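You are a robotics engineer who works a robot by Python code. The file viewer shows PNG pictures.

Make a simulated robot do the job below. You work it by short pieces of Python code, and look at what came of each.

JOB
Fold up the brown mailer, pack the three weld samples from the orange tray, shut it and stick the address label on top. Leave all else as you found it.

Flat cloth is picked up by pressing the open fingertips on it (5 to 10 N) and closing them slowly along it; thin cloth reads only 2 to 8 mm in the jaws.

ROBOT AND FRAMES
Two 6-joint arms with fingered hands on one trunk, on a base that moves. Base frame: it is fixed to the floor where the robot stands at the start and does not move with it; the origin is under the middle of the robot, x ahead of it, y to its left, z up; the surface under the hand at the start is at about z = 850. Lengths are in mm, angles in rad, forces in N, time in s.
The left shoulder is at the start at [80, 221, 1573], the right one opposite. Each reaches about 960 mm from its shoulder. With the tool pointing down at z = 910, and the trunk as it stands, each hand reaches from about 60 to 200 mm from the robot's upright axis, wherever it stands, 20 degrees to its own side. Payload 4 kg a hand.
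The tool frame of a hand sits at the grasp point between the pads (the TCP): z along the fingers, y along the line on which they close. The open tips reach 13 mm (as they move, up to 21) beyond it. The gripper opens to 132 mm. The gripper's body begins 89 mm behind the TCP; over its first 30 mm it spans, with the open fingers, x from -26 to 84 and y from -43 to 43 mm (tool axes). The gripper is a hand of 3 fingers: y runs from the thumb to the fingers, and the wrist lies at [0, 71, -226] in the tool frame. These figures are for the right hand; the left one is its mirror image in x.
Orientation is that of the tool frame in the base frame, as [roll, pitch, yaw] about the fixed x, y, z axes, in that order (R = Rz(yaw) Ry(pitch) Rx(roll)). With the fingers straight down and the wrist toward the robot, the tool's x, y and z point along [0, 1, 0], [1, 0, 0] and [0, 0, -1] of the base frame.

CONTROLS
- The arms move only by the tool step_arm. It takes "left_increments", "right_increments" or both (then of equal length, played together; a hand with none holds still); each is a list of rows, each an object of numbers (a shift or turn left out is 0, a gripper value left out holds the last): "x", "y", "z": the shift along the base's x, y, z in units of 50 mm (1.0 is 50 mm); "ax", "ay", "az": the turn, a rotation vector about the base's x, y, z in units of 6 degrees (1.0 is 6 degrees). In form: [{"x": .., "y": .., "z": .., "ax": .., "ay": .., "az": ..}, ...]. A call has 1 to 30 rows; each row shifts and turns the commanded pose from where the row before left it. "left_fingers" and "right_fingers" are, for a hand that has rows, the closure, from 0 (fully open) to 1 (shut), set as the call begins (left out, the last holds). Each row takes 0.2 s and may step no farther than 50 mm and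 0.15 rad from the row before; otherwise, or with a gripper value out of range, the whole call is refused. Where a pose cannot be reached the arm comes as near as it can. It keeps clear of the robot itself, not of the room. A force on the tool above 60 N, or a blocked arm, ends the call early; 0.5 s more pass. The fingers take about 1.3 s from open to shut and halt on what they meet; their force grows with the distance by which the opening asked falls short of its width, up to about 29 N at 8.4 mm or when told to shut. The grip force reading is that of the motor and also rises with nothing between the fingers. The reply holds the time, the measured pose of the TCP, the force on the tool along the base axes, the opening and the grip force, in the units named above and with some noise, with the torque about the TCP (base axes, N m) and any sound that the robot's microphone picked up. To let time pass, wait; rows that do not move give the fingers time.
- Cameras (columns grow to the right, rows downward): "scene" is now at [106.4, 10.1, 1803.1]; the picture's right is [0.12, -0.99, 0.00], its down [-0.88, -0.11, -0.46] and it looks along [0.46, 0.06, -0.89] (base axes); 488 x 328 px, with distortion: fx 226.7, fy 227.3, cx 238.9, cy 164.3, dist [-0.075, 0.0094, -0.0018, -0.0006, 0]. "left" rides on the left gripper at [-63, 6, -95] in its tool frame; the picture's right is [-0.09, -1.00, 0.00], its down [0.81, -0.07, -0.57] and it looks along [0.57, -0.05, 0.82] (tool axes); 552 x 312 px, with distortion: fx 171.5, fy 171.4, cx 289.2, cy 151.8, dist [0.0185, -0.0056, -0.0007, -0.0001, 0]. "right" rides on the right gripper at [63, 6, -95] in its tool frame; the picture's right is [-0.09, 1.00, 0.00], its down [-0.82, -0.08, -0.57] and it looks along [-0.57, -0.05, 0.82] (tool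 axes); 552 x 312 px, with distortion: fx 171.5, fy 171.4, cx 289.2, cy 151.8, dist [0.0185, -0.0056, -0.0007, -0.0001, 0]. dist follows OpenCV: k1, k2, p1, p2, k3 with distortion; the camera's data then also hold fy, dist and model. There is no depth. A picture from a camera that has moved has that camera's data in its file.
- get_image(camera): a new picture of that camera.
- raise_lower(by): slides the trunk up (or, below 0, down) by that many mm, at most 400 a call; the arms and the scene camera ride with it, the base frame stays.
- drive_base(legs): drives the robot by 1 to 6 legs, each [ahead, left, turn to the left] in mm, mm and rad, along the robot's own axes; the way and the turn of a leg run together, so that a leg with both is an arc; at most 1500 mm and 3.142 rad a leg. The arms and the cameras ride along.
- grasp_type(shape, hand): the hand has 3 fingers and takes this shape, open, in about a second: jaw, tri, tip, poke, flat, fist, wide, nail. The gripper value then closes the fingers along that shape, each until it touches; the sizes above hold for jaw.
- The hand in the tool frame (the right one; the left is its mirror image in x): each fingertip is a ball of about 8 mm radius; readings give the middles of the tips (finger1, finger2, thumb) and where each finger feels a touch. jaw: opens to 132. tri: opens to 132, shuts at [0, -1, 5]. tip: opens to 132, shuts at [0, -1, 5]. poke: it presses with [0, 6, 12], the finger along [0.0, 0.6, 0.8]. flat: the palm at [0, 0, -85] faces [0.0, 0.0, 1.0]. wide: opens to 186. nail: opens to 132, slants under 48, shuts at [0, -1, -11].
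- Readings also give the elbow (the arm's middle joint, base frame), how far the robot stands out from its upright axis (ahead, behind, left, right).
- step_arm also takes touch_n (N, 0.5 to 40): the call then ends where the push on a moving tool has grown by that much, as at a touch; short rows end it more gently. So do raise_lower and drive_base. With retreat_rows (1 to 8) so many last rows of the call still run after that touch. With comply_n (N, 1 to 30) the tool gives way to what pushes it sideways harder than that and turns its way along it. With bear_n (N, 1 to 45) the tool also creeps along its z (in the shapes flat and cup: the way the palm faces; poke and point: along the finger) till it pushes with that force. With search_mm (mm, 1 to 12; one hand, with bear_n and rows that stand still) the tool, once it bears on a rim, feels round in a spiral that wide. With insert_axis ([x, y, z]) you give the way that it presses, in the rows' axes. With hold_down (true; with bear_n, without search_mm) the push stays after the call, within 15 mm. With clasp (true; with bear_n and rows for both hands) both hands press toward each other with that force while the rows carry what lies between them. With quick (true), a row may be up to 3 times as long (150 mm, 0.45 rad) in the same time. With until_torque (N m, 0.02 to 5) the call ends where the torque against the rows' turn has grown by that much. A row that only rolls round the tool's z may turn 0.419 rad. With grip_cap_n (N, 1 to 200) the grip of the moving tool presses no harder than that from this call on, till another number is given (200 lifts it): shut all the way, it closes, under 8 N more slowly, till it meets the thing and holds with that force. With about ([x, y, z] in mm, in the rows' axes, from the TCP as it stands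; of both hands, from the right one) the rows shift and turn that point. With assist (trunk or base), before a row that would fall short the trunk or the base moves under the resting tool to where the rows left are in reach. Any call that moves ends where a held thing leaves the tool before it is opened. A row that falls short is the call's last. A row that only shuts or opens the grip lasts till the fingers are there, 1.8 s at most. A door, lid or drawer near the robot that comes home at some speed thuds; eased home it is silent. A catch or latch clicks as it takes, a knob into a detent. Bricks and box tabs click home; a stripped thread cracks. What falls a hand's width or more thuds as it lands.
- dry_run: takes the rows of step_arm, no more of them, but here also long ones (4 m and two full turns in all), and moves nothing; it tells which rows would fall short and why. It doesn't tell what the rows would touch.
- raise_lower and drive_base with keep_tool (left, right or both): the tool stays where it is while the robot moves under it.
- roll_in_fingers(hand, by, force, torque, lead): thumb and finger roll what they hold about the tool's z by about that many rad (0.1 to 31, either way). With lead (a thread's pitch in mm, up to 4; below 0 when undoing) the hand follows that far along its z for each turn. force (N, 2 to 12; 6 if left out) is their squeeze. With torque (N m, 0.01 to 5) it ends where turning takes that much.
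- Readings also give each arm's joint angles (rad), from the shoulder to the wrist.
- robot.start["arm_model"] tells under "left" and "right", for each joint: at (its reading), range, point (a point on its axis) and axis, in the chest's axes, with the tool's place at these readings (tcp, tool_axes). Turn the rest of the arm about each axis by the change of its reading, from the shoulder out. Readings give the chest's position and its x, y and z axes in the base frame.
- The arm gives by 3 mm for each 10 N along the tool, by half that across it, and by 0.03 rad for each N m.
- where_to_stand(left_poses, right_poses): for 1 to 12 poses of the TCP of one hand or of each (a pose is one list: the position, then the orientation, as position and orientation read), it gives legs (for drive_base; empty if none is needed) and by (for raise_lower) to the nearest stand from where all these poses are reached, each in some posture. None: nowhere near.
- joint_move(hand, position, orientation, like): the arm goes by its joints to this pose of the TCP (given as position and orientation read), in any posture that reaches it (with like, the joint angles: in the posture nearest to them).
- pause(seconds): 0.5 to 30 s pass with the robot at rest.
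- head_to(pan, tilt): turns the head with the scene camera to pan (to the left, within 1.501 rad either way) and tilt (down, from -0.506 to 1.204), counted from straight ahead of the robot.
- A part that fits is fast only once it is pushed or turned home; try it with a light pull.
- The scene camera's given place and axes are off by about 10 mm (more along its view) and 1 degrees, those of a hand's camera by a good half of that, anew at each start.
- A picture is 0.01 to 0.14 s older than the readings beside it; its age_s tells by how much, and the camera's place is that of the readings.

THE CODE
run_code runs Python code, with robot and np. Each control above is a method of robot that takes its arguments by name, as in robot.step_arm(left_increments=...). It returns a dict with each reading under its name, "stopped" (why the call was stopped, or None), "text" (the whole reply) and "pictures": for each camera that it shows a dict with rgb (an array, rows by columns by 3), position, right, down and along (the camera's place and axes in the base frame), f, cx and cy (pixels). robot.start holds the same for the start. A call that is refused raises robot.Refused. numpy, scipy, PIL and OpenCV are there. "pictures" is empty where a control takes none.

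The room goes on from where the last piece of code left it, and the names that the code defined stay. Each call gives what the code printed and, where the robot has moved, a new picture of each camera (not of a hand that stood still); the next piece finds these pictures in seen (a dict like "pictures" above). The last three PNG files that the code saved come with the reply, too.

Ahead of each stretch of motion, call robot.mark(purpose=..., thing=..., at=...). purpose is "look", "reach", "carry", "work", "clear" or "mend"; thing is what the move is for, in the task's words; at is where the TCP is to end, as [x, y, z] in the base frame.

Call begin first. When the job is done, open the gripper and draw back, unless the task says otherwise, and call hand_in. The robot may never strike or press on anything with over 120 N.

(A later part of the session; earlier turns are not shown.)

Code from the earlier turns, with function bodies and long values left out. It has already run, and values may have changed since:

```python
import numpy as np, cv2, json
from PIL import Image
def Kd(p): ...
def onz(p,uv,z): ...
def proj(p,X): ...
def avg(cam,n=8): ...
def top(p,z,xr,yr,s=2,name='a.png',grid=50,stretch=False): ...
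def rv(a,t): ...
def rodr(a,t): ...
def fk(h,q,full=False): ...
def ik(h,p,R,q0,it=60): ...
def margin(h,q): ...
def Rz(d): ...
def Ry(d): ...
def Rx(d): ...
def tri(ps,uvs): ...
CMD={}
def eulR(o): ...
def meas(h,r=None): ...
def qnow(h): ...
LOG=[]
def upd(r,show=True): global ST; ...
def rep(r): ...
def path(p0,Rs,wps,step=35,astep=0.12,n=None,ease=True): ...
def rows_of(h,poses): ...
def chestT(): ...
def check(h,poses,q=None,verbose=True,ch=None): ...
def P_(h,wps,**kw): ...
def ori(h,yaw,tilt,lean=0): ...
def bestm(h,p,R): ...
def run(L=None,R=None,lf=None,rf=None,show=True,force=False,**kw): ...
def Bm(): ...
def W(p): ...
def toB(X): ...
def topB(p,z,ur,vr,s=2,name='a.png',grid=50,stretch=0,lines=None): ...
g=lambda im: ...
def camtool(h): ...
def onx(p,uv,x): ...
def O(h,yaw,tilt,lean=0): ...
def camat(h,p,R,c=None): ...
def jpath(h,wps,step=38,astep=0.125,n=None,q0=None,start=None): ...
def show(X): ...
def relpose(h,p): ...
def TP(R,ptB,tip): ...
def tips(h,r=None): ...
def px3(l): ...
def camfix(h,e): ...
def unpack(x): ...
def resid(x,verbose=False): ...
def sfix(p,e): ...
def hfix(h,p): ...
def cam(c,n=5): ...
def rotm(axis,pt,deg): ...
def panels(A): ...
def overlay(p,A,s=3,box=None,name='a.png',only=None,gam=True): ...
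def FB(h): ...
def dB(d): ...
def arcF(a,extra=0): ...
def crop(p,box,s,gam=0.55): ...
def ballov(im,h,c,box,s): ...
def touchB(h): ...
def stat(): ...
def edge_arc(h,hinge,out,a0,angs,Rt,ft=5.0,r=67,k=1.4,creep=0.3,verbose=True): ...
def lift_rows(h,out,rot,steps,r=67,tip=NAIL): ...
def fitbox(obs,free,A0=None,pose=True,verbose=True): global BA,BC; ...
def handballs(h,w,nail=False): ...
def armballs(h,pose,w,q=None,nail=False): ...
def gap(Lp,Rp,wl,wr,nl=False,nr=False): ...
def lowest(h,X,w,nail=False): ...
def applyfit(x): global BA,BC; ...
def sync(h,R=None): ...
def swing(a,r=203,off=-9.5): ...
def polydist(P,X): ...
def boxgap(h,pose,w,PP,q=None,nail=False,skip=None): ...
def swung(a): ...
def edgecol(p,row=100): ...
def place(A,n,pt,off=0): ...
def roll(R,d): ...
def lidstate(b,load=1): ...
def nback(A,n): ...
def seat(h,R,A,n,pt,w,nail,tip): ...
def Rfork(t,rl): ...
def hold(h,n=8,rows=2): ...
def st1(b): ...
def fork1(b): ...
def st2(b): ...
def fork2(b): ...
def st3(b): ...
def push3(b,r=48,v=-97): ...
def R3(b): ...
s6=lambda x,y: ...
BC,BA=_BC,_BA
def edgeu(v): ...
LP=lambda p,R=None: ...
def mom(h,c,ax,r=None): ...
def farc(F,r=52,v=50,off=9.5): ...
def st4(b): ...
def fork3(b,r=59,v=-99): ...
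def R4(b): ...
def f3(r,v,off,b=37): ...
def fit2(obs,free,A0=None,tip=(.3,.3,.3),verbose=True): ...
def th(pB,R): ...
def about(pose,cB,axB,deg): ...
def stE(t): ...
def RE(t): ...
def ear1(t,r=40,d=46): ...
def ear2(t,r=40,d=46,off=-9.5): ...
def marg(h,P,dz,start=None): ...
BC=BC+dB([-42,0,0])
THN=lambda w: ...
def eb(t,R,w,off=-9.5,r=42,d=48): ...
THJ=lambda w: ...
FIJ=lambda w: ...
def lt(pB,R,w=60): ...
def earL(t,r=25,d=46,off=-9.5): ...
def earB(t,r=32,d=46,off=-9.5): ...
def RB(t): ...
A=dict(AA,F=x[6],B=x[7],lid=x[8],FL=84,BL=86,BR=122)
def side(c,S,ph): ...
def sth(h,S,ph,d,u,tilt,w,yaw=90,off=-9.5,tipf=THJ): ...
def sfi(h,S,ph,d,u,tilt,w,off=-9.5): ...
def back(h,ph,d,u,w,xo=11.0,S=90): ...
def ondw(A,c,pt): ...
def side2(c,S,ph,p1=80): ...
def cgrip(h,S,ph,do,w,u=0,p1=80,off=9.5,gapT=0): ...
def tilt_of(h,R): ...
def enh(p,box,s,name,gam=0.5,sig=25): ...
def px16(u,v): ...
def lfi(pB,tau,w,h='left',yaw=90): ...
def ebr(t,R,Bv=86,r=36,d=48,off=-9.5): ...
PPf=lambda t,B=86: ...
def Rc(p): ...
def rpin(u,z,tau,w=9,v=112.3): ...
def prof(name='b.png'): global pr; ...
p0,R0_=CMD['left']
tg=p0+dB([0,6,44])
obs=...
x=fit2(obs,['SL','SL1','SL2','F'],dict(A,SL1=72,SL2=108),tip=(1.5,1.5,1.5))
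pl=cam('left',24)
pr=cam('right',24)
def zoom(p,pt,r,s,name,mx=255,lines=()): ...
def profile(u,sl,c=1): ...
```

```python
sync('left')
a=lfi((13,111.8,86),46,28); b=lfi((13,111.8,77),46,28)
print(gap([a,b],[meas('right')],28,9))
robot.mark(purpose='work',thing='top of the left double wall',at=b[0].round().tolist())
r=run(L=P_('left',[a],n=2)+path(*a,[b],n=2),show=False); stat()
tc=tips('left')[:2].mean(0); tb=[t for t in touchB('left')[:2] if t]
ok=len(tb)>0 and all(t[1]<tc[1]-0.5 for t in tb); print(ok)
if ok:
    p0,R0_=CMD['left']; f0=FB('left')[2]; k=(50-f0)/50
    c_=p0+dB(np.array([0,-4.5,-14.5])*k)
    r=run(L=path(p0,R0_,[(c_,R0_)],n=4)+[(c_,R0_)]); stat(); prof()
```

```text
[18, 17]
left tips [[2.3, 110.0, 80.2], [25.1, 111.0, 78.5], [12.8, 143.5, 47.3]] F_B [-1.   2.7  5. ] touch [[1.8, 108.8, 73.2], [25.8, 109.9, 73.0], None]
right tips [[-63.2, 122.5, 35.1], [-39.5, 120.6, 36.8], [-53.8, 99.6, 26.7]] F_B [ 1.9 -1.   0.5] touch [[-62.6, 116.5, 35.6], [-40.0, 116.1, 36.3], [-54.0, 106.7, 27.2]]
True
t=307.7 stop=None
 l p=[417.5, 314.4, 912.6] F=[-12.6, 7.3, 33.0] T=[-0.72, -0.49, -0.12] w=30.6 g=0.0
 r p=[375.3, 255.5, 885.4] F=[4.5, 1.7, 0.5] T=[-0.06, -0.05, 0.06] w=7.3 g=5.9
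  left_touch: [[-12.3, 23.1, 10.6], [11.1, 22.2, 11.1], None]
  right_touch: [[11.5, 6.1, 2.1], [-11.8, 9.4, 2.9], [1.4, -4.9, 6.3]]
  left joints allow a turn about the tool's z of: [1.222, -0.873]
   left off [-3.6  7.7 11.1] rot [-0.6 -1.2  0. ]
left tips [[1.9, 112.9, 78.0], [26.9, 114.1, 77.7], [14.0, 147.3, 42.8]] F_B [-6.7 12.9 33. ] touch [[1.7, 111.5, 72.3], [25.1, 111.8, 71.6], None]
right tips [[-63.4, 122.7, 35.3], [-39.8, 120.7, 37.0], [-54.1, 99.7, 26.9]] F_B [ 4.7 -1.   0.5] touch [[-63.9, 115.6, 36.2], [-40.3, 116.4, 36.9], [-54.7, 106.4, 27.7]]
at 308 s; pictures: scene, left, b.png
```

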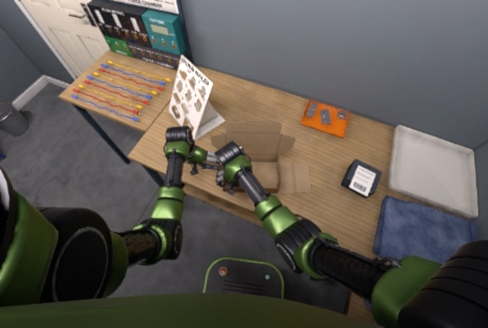

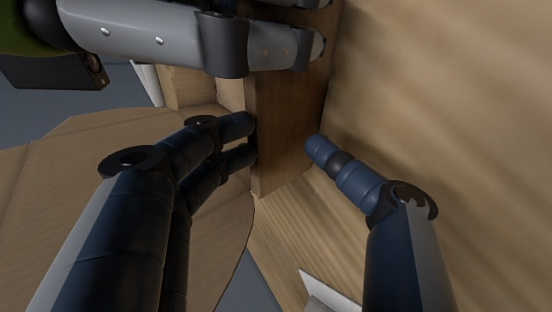

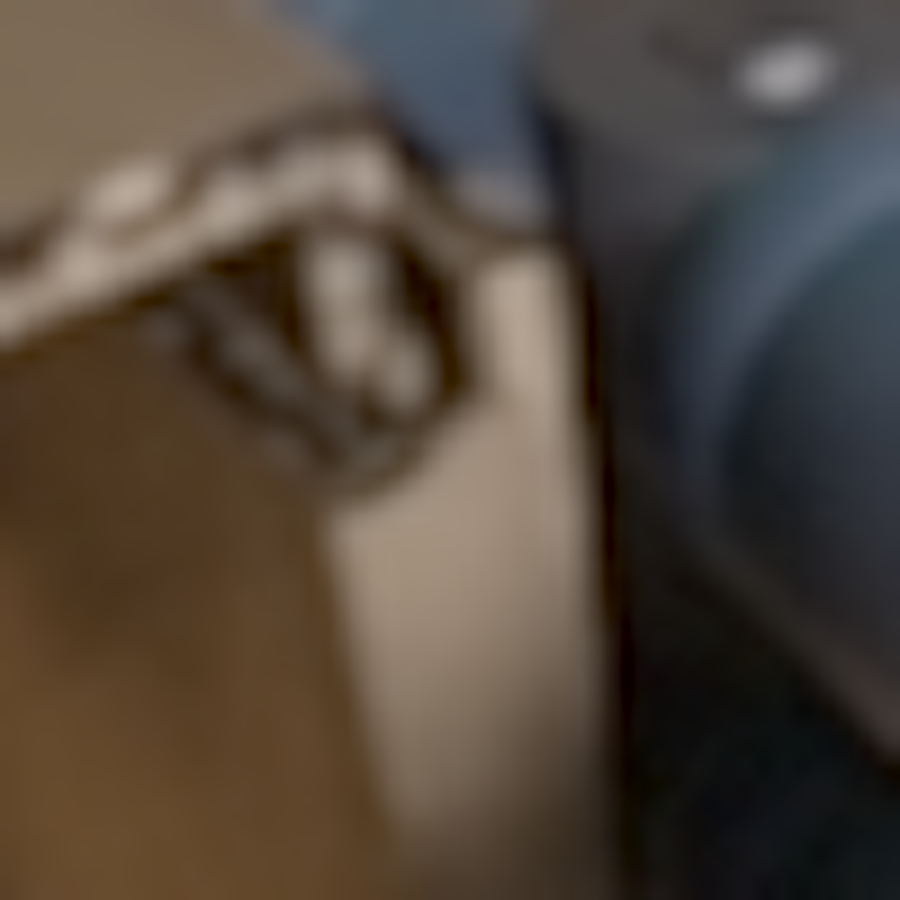

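```python
p0,R0_=CMD['left']; pm=meas('left')[0]
upL=(pm+dB([0,4,12]),R0_); outL=(pm+dB([0,26,24]),R0_)
robot.mark(purpose='mend',thing='foot of the left inner wall',at=rpin(-47,17.5,20,v=111)[0].round().tolist())
r=run(L=[upL,outL],R=[CMD['right']],rf=1-24/132,grip_cap_n=200,show=False); sync('left'); sync('right'); stat()
tg=rpin(-47,17.5,20,v=111.2); X=P_('right',[tg],n=2)
qs,_,_=check('right',X); PP={k:v for k,v in panels(A).items() if k in('base','F','SL','SL1','SL2')}
print(gap([meas('left')],X,28,24),boxgap('right',tg,24,PP,qs[-1]),boxgap('right',tg,8,PP,qs[-1]))
r=run(R=X,touch_n=6,show=False); print(r['stopped']); stat()
r=run(R=[CMD['right']]*3,rf=1,grip_cap_n=200); stat(); prof()
```

```text
left tips [[2.2, 145.2, 97.0], [26.2, 144.1, 96.7], [13.9, 174.6, 66.6]] F_B [-0.1 -0.   0.2] touch None
right tips [[-61.0, 128.6, 37.8], [-36.9, 128.7, 39.2], [-53.1, 90.5, 22.2]] F_B [ 0.9  1.  -0.2] touch None
right n 2 min margin 0.33 bad [] q [-0.73, 0.4, 1.04, -0.28, -1.66, -0.92]
[21, 21] {'base': 1, 'F': 15, 'SL': 3, 'SL1': 3, 'SL2': 9} {'base': 4, 'F': 11, 'SL': -1, 'SL1': 0, 'SL2': 2}
None
left tips [[2.8, 142.6, 98.3], [26.2, 142.4, 97.4], [14.3, 174.3, 66.2]] F_B [ 0.1 -0.3 -0.6] touch None
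right tips [[-61.4, 127.9, 25.5], [-37.4, 128.4, 25.8], [-49.0, 91.5, 13.9]] F_B [-1.  -0.7  3.9] touch [None, None, [-49.4, 93.9, 3.3]]
t=312.7 stop=None
 l p=[402.6, 335.9, 936.3] F=[0.1, 0.2, -0.4] T=[0.01, 0.0, -0.04] w=28.1 g=0.0
 r p=[378.2, 258.9, 870.9] F=[-0.8, 0.3, 0.0] T=[-0.04, -0.03, 0.04] w=12.3 g=28.4
  left_mean force: [0.05, -0.13, -0.12]
  right_mean force: [-0.11, -0.19, 1.42]
  right_touch: [[11.2, 2.0, 2.2], [-11.7, 6.2, 1.7], [1.0, -7.4, 2.6]]
  right joints allow a turn about the tool's z of: [4.189, -1.92]
   right off [-1.1 -1.7 -0.9] rot [-0.2 -0.1  0.4]
left tips [[1.3, 142.4, 98.9], [24.7, 142.2, 98.0], [12.7, 174.1, 66.8]] F_B [ 0.2  0.1 -0.4] touch None
right tips [[-61.4, 116.4, 19.6], [-37.4, 120.9, 20.3], [-48.7, 97.6, 15.8]] F_B [-0.5  0.7  0. ] touch [[-60.1, 111.9, 19.6], [-37.2, 115.8, 21.5], [-49.8, 103.2, 16.0]]
at 313 s; pictures: scene, right, left, b.png
```

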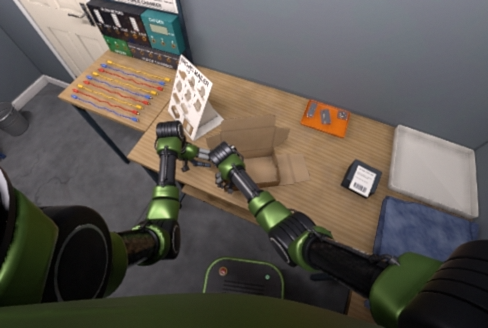

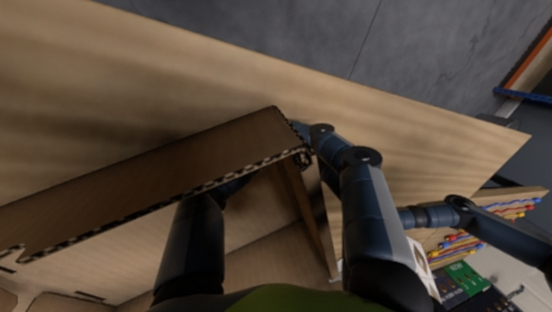

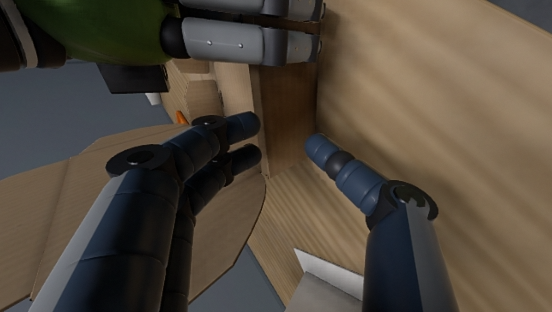

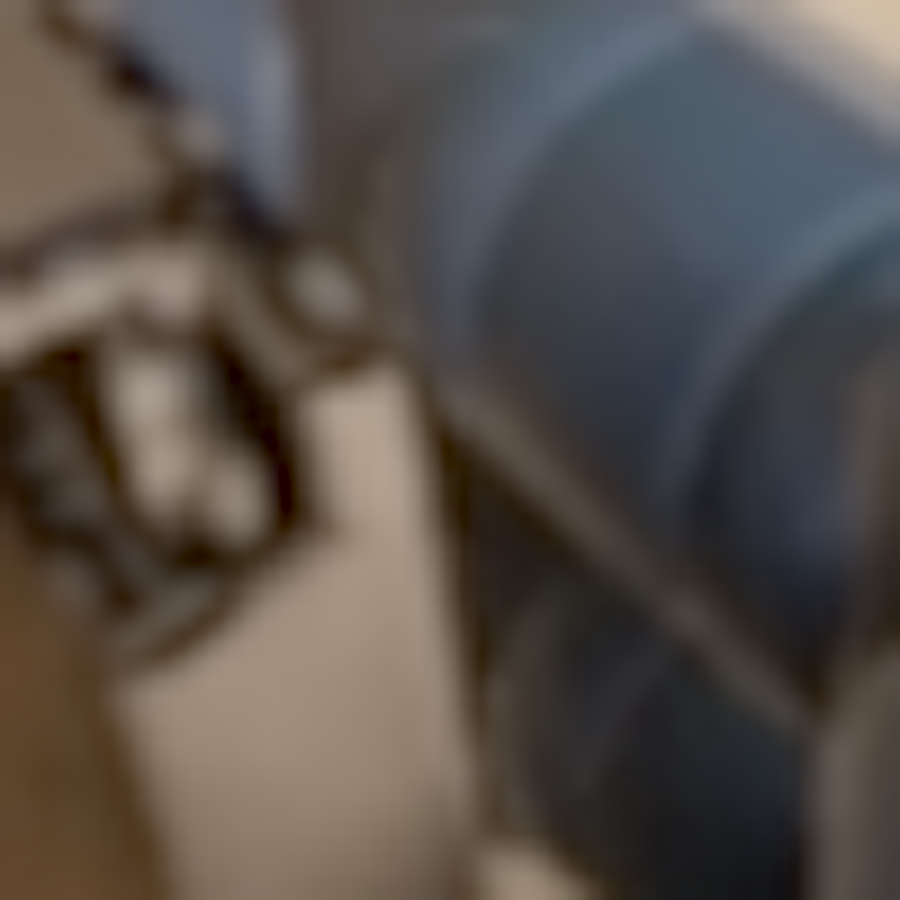

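```python
def thick(T):
    a,b,c=[np.array(t,float) for t in T]; e=(b-a); e[2]=0; e/=np.linalg.norm(e); n=np.array([-e[1],e[0],0]); return abs(((a+b)/2-c)@n),(a[2]+b[2])/2,c[2]
TT=[]
for i in range(8):
    upd(robot.pause(seconds=0.5),False); TT.append(touchB('right'))
Tm=np.mean(TT,0); print(Tm,thick(Tm),np.std([thick(t)[0] for t in TT]))
# all earlier pinch readings
for l in LOG:
    if l.get('clock',0)>262:
        for h in ('left','right'):
            t=l.get(h+'_touch')
            if t and all(x is not None for x in t) and l[h+'_shape']=='jaw' and l[h+'_grasp_force']>3:
                p,R=meas(h,l); T=toB(p+np.array(t)@R.T); print(l['clock'],h,l[h+'_grasp_force'],np.round(thick(T),1),end=' | ')
pl=cam('left',8); pr=cam('right',12); overlay(pr,None,name='a.png'); overlay(pl,None,name='b.png');
```

```text
[[-60.  111.2  19.8]
 [-36.7 115.8  21.3]
 [-49.8 103.8  16. ]] (np.float64(9.241775033609105), np.float64(20.537499999999998), np.float64(16.000000000000004)) 0.5126086946295448
264.8 left 28.0 [ 9.2 32.5 32.3] | 266.8 left 27.9 [ 9.  28.8 29.5] | 268.0 left 8.3 [ 9.4 25.5 25.5] | 292.7 right 29.1 [ 9.4 34.2 27.7] | 294.2 right 28.9 [ 8.5 34.1 28.2] | 296.4 right 3.7 [ 9.8 35.4 26.1] | 297.1 right 10.8 [ 7.7 35.5 25.7] | 299.0 right 10.3 [ 8.6 37.4 27.8] | 300.8 right 6.0 [ 8.9 37.  26.8] | 301.6 right 6.4 [ 9.5 37.  27.8] | 303.5 right 5.9 [ 8.5 36.2 27.2] | 304.9 right 6.1 [ 9.1 36.6 26.6] | 306.1 right 6.1 [ 9.7 35.9 27.2] | 307.7 right 5.9 [ 9.5 36.5 27.7] | 312.7 right 28.4 [10.3 20.6 16. ] | 313.2 right 29.6 [10.  20.7 16. ] | 313.7 right 28.9 [ 9.4 20.5 16.4] | 314.2 right 29.0 [ 8.8 20.5 15.8] | 314.7 right 28.7 [ 9.3 20.7 15.9] | 315.2 right 29.6 [ 8.4 20.7 15.9] | 315.8 right 28.0 [ 9.4 20.9 16.1] | 316.3 right 28.9 [ 9.7 20.5 15.8] | 316.8 right 28.5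 [ 8.7 19.9 16.1] |
at 317 s; pictures: scene, a.png, b.png
```

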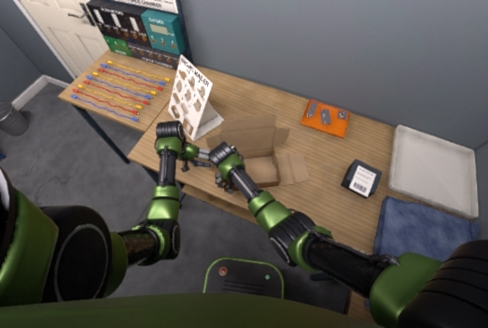

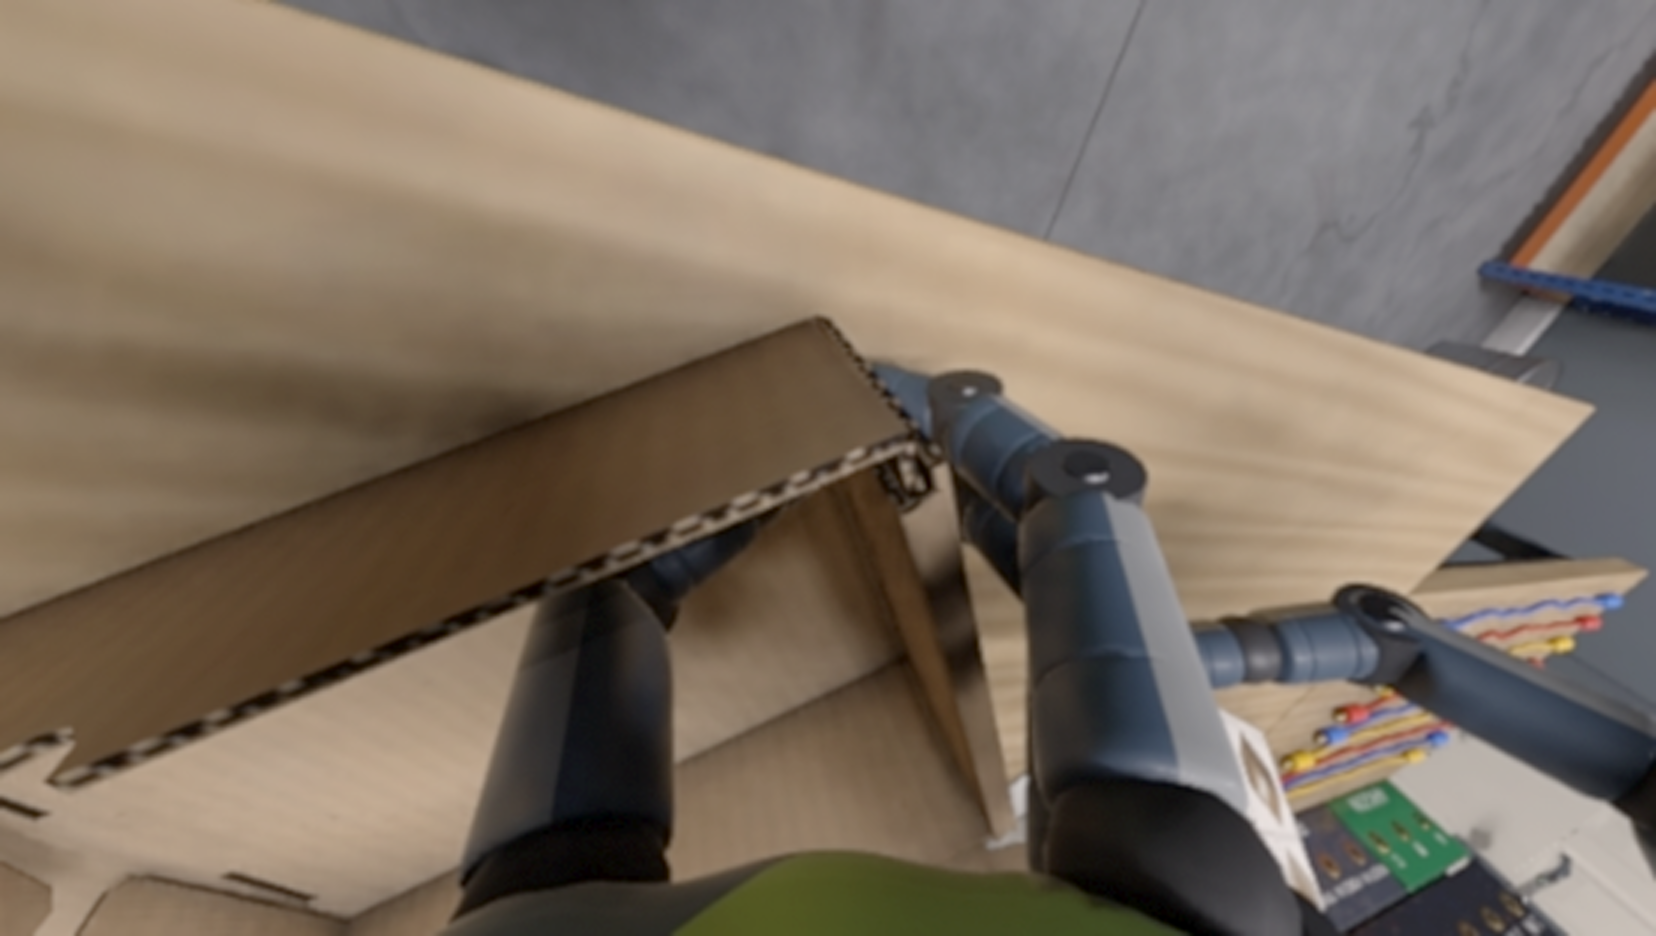

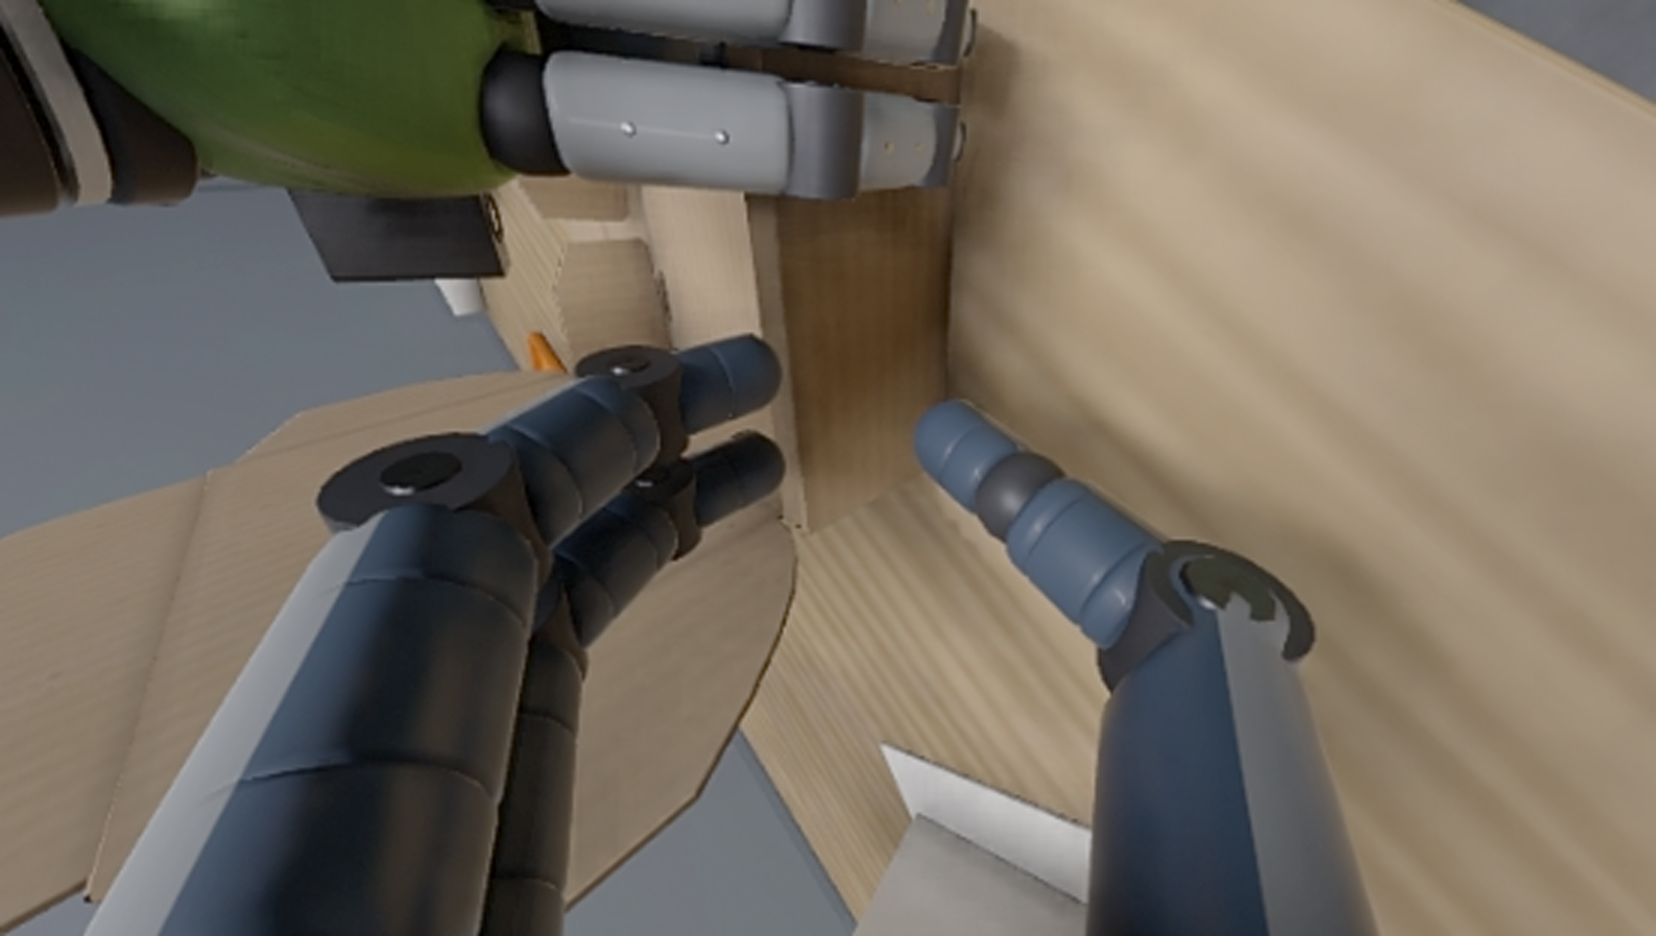

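```python
BC0,BA0=BC.copy(),BA
c0=W((-49,109,0)); BA+=11; BC=BC+(c0-W((-49,112.3,0)))
obs=[(pl,'SL',((-75,116,-1.5),(75,116,-1.5)),(955,230)),(pl,'SL',((-75,116,-1.5),(75,116,-1.5)),(947,380)),(pl,'SL',(75,183.5,-1.5),(806,533)),(pl,'SL',((-70,183.5,-1.5),(70,183.5,-1.5)),(777,220)),
 (pl,'SL2',((-70,189,-1.5),(70,189,-1.5)),(747,220)),(pl,'SL2',((-70,189,-1.5),(70,189,-1.5)),(759,320)),(pl,'base',(24.6,-109,1.5),(659,272)),(pl,'base',(55,-109,1.5),(668,315)),(pl,'SL',((75,116,-1.5),(75,183.5,-1.5)),(910,482)),
 (pr,'base',(72.5,-111,1.5),(350,918)),(pr,'base',((72.5,-100,1.5),(72.5,100,1.5)),(700,755)),(pr,'base',((72.5,-100,1.5),(72.5,100,1.5)),(895,662)),(pr,'base',(24.6,-109,1.5),(226,876)),(pr,'base',(55,-109,1.5),(313,899)),(pr,'base',(-24.6,-109,1.5),(45,814)),
 (pr,'F',((-74,-100,-1.5),(-74,100,-1.5)),(10,618)),(pr,'F',((-74,-100,-1.5),(-74,100,-1.5)),(780,328)),(pr,'F',(-141,112.5,0),(912,442)),(pr,'F',((-141,-100,0),(-141,100,0)),(70,779)),(pr,'SL',(-75,183.5,0),(937,462)),(pr,'SL2',((-70,189,-1.5),(70,189,-1.5)),(950,675)),(pr,'SL',((-70,183.5,-1.5),(70,183.5,-1.5)),(985,675))]
x=fit2(obs,['SL','SL1','F'],dict(A,SL1=72,SL2=108),tip=(1.5,1.5,1.5))
applyfit(x); A.update(F=x[8],SL=x[6]); print(tips('left'),tips('right'),touchB('right'),BA,BC); overlay(pr,A,name='a.png'); overlay(pl,A,name='b.png');
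for tL in (40,46):
  for uL in (15,25):
    Lp=lfi((uL,109.5,80),tL,28); print(tL,uL,gap([Lp],[meas('right')],28,9),check('left',[Lp],verbose=False)[1:])
```

```text
shift [-4.1 -0.6 -2.1] pitch,roll,lift [0.8 0.1 0.8] {'SL': 90.5, 'SL1': 63.4, 'F': 85.6} res [ 0.4 -0.3  0.3  1.5  1.2 -0.3 -0.5  0.7 -0.1  0.8  1.9 -0.1 -0.1 -0.3  0.3 -0.1  0.3 -0.5  0.1  0.8 -0.9 -0.5  1.3 -0.6 -0.2 -0.3 -0.6 -0.4 -0.1 -0.4  0.4]
[[  5.8 136.5  98.8]
 [ 28.8 132.6  97.9]
 [ 22.  166.   66.7]] [[-60.1 120.6  19.7]
 [-35.7 121.3  20.4]
 [-50.5 100.   15.9]] [[-59.2, 114.2, 19.2], [-35.9, 115.9, 20.6], [-50.6, 106.1, 16.1]] 41.41188074755773 [488.6 207.6 849.9]
40 15 [15] ([], np.float64(0.35843726616642035))
40 25 [25] ([], np.float64(0.3649218456293484))
46 15 [15] ([], np.float64(0.40657345423434355))
46 25 [25] ([], np.float64(0.4126498944094763))
at 317 s; pictures: a.png, b.png
```

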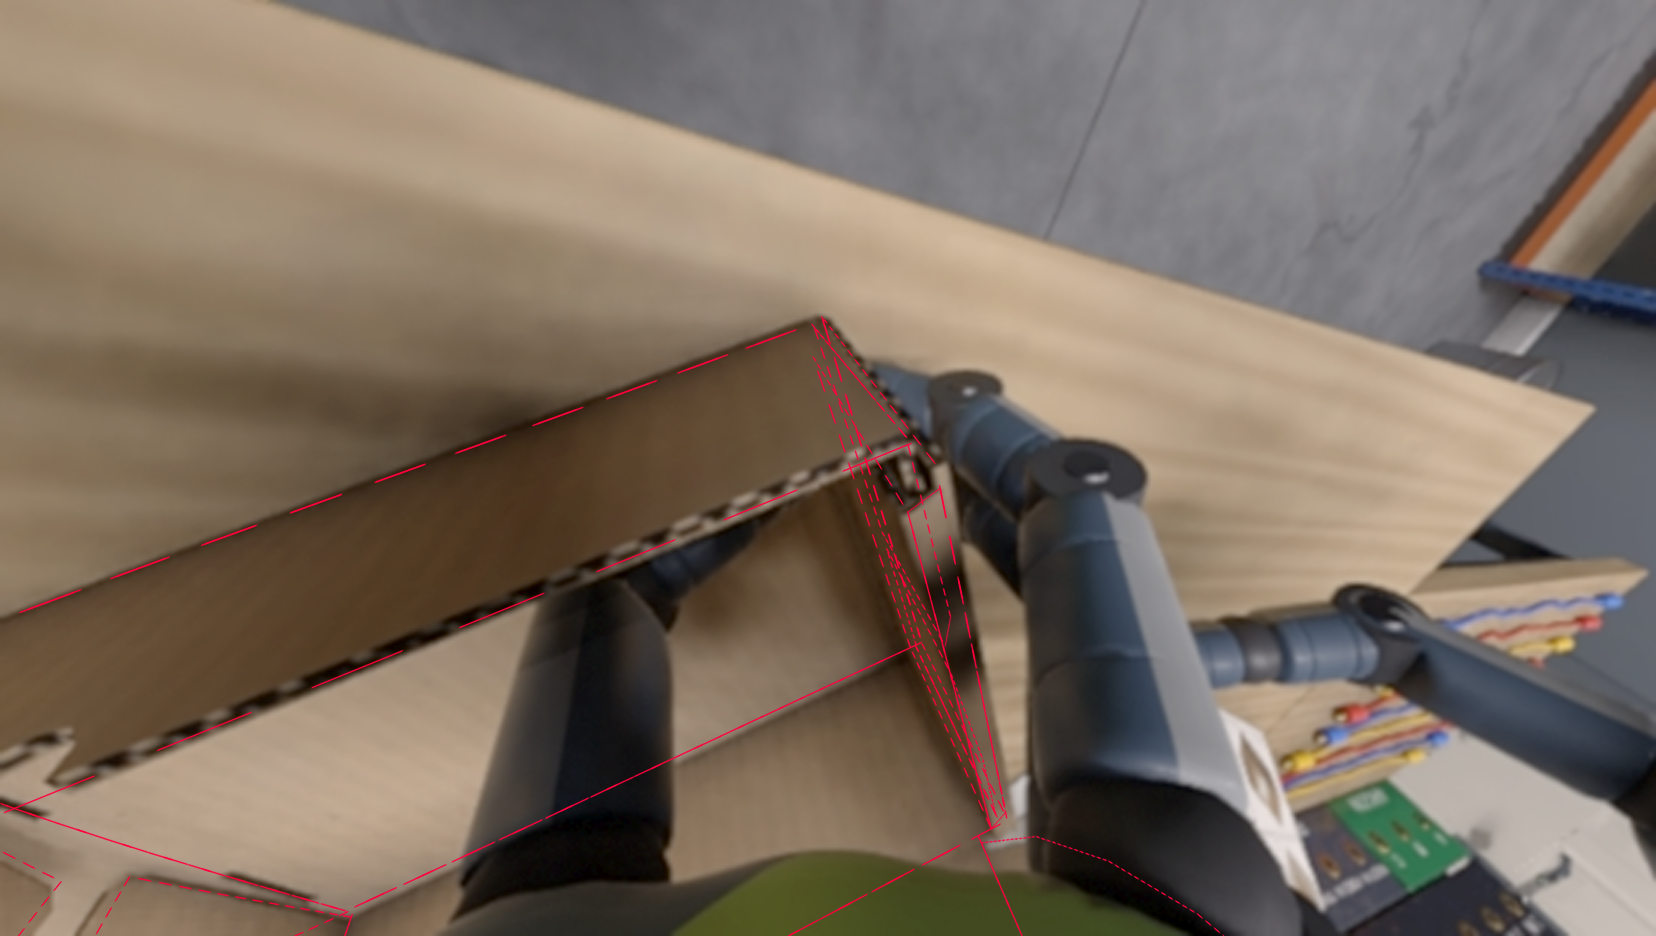

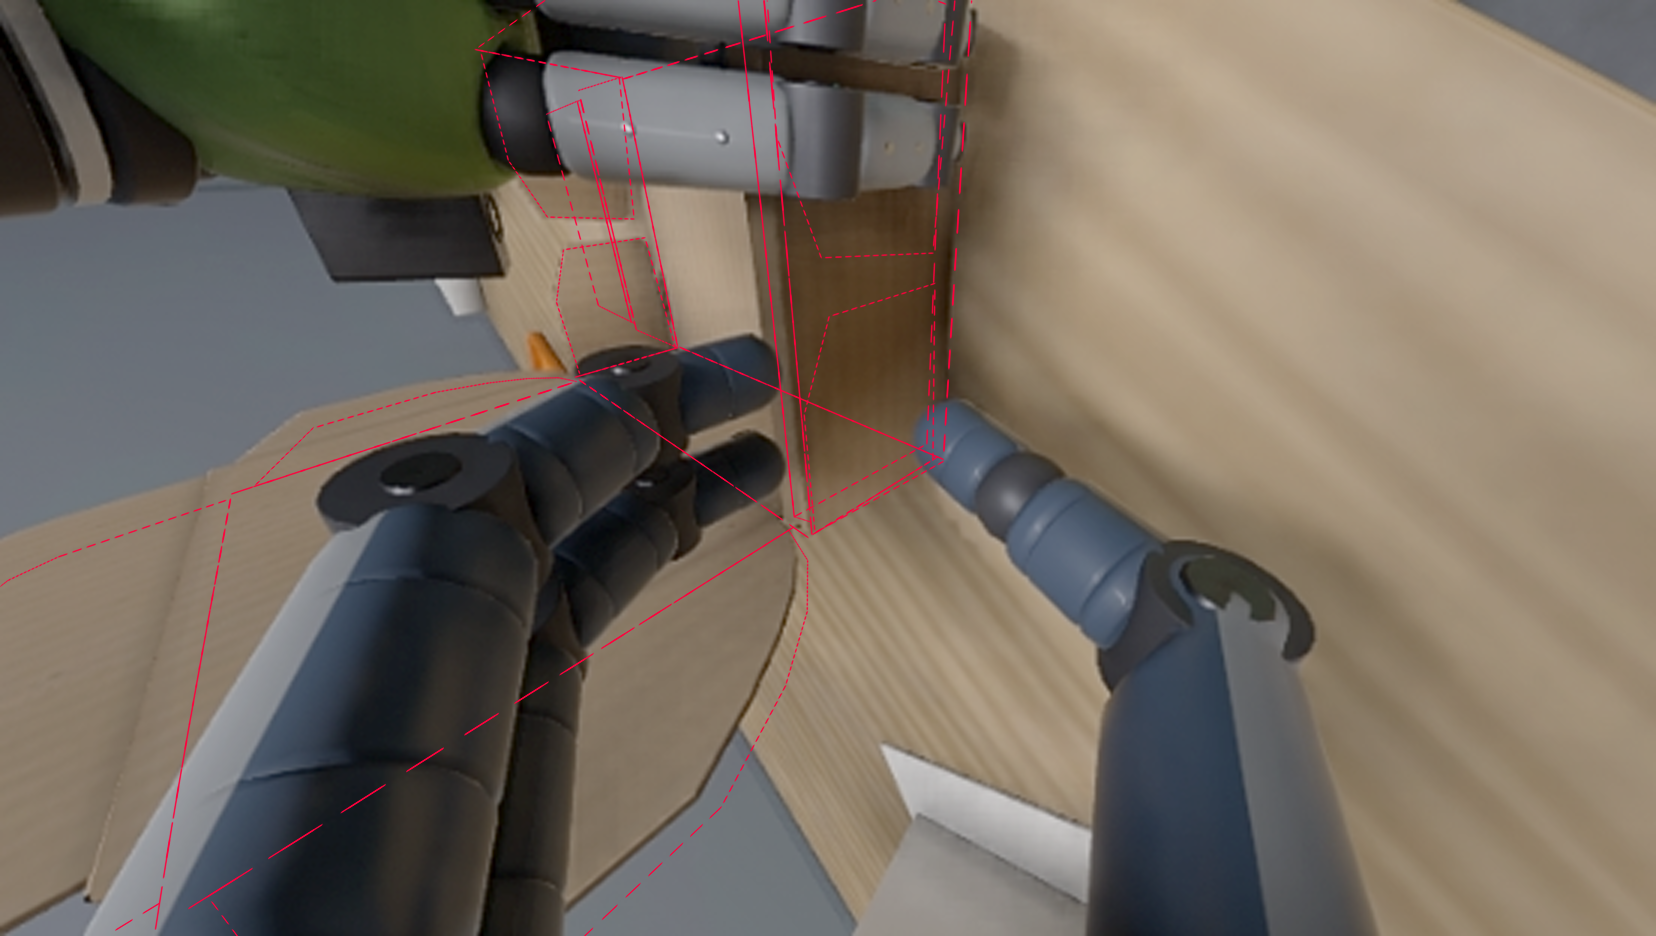

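```python
import inspect
stat()
ps=cam('scene',1) if False else None
```

```text
left tips [[5.8, 136.5, 98.8], [28.8, 132.6, 97.9], [22.0, 166.0, 66.7]] F_B [-0.6 -1.  -0.6] touch None
right tips [[-60.1, 120.6, 19.7], [-35.7, 121.3, 20.4], [-50.5, 100.0, 15.9]] F_B [-0.8 -0.6 -0.3] touch [[-59.2, 114.2, 19.2], [-35.9, 115.9, 20.6], [-50.6, 106.1, 16.1]]
at 317 s; pictures: none, as the robot has not moved
```

```python
ps=cam('scene',6); pl=cam('left',6); pr=cam('right',6)
print(A)
overlay(ps,A,s=4,box=(80,20,400,300),name='a.png')
overlay(pl,None,s=3,name='b.png')
overlay(pr,None,s=3,name='c.png')
print(robot.start.keys())
print(robot.start['text'] if 'text' in robot.start else '')
```

```text
{'F': np.float64(85.59302877675334), 'B': 87, 'BR': 88, 'FR': np.float64(83.06926982406658), 'FL': 90, 'lid': -2, 'BL': 90, 'SL': np.float64(90.45158494562632), 'SL1': 72, 'SL2': np.float64(108.44522212050269)}
dict_keys(['stopped', 'text', 'clock', 'left_position', 'left_orientation', 'left_contact_force', 'left_ft_torque', 'left_gripper_width', 'left_grasp_force', 'left_shape', 'left_fingertips', 'left_joint angles', 'left_elbow', 'right_position', 'right_orientation', 'right_contact_force', 'right_ft_torque', 'right_gripper_width', 'right_grasp_force', 'right_shape', 'right_fingertips', 'right_joint angles', 'right_elbow', 'trunk travel left (down, up)', 'robot x, y, heading', 'stands out', 'chest position', 'chest axes', 'head pan, tilt', 'pictures', 'arm_model'])
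clock: 0.0
left_position: [442.2, 593.9, 985.2]
left_orientation: [3.14, -0.001, 1.57]
left_contact_force: [-0.1, -0.5, -0.1]
left_ft_torque: [0.0, 0.02, 0.01]
left_gripper_width: 131.9
left_grasp_force: 0.1
left_shape: jaw
left_fingertips: [[-12.2, 74.0, 5.1], [12.4, 74.1, 4.7], [0.2, -74.9, 4.1]]
left_joint angles: [0.714, 0.557, 0.0, 0.944, -0.483, -2.014, -0.81]
left_elbow: [253.9, 372.9, 1273.8]
right_position: [624.7, -271.9, 986.0]
right_orientation: [-3.139, 0.002, 1.571]
right_contact_force: [0.0, 0.7, 0.4]
right_ft_torque: [-0.03, 0.0, 0.01]
right_gripper_width: 132.1
right_grasp_force: 0.1
right_shape: jaw
right_fingertips: [[12.0, 74.1, 5.2], [-11.2, 74.3, 4.9], [0.0, -74.9, 4.3]]
right_joint angles: [0.084, 0.778, 0.0, 0.55, -0.059, -2.023, -0.091]
right_elbow: [370.4, -244.9, 1330.5]
trunk travel left (down, up): [-825.0, 15.0]
robot x, y, heading: [0.8, -0.2, 0.001]
stands out: [752.0, 290.0, 651.0, 314.0]
chest position: [3.9, 2.1, 1571.2]
chest axes: [[1.0, 0.0, -0.0032], [0.0, 1.0, -0.0009], [0.0032, 0.0009, 1.0]]
head pan, tilt: [0.12, 1.086]
at 317 s; pictures: a.png, b.png, c.png
```

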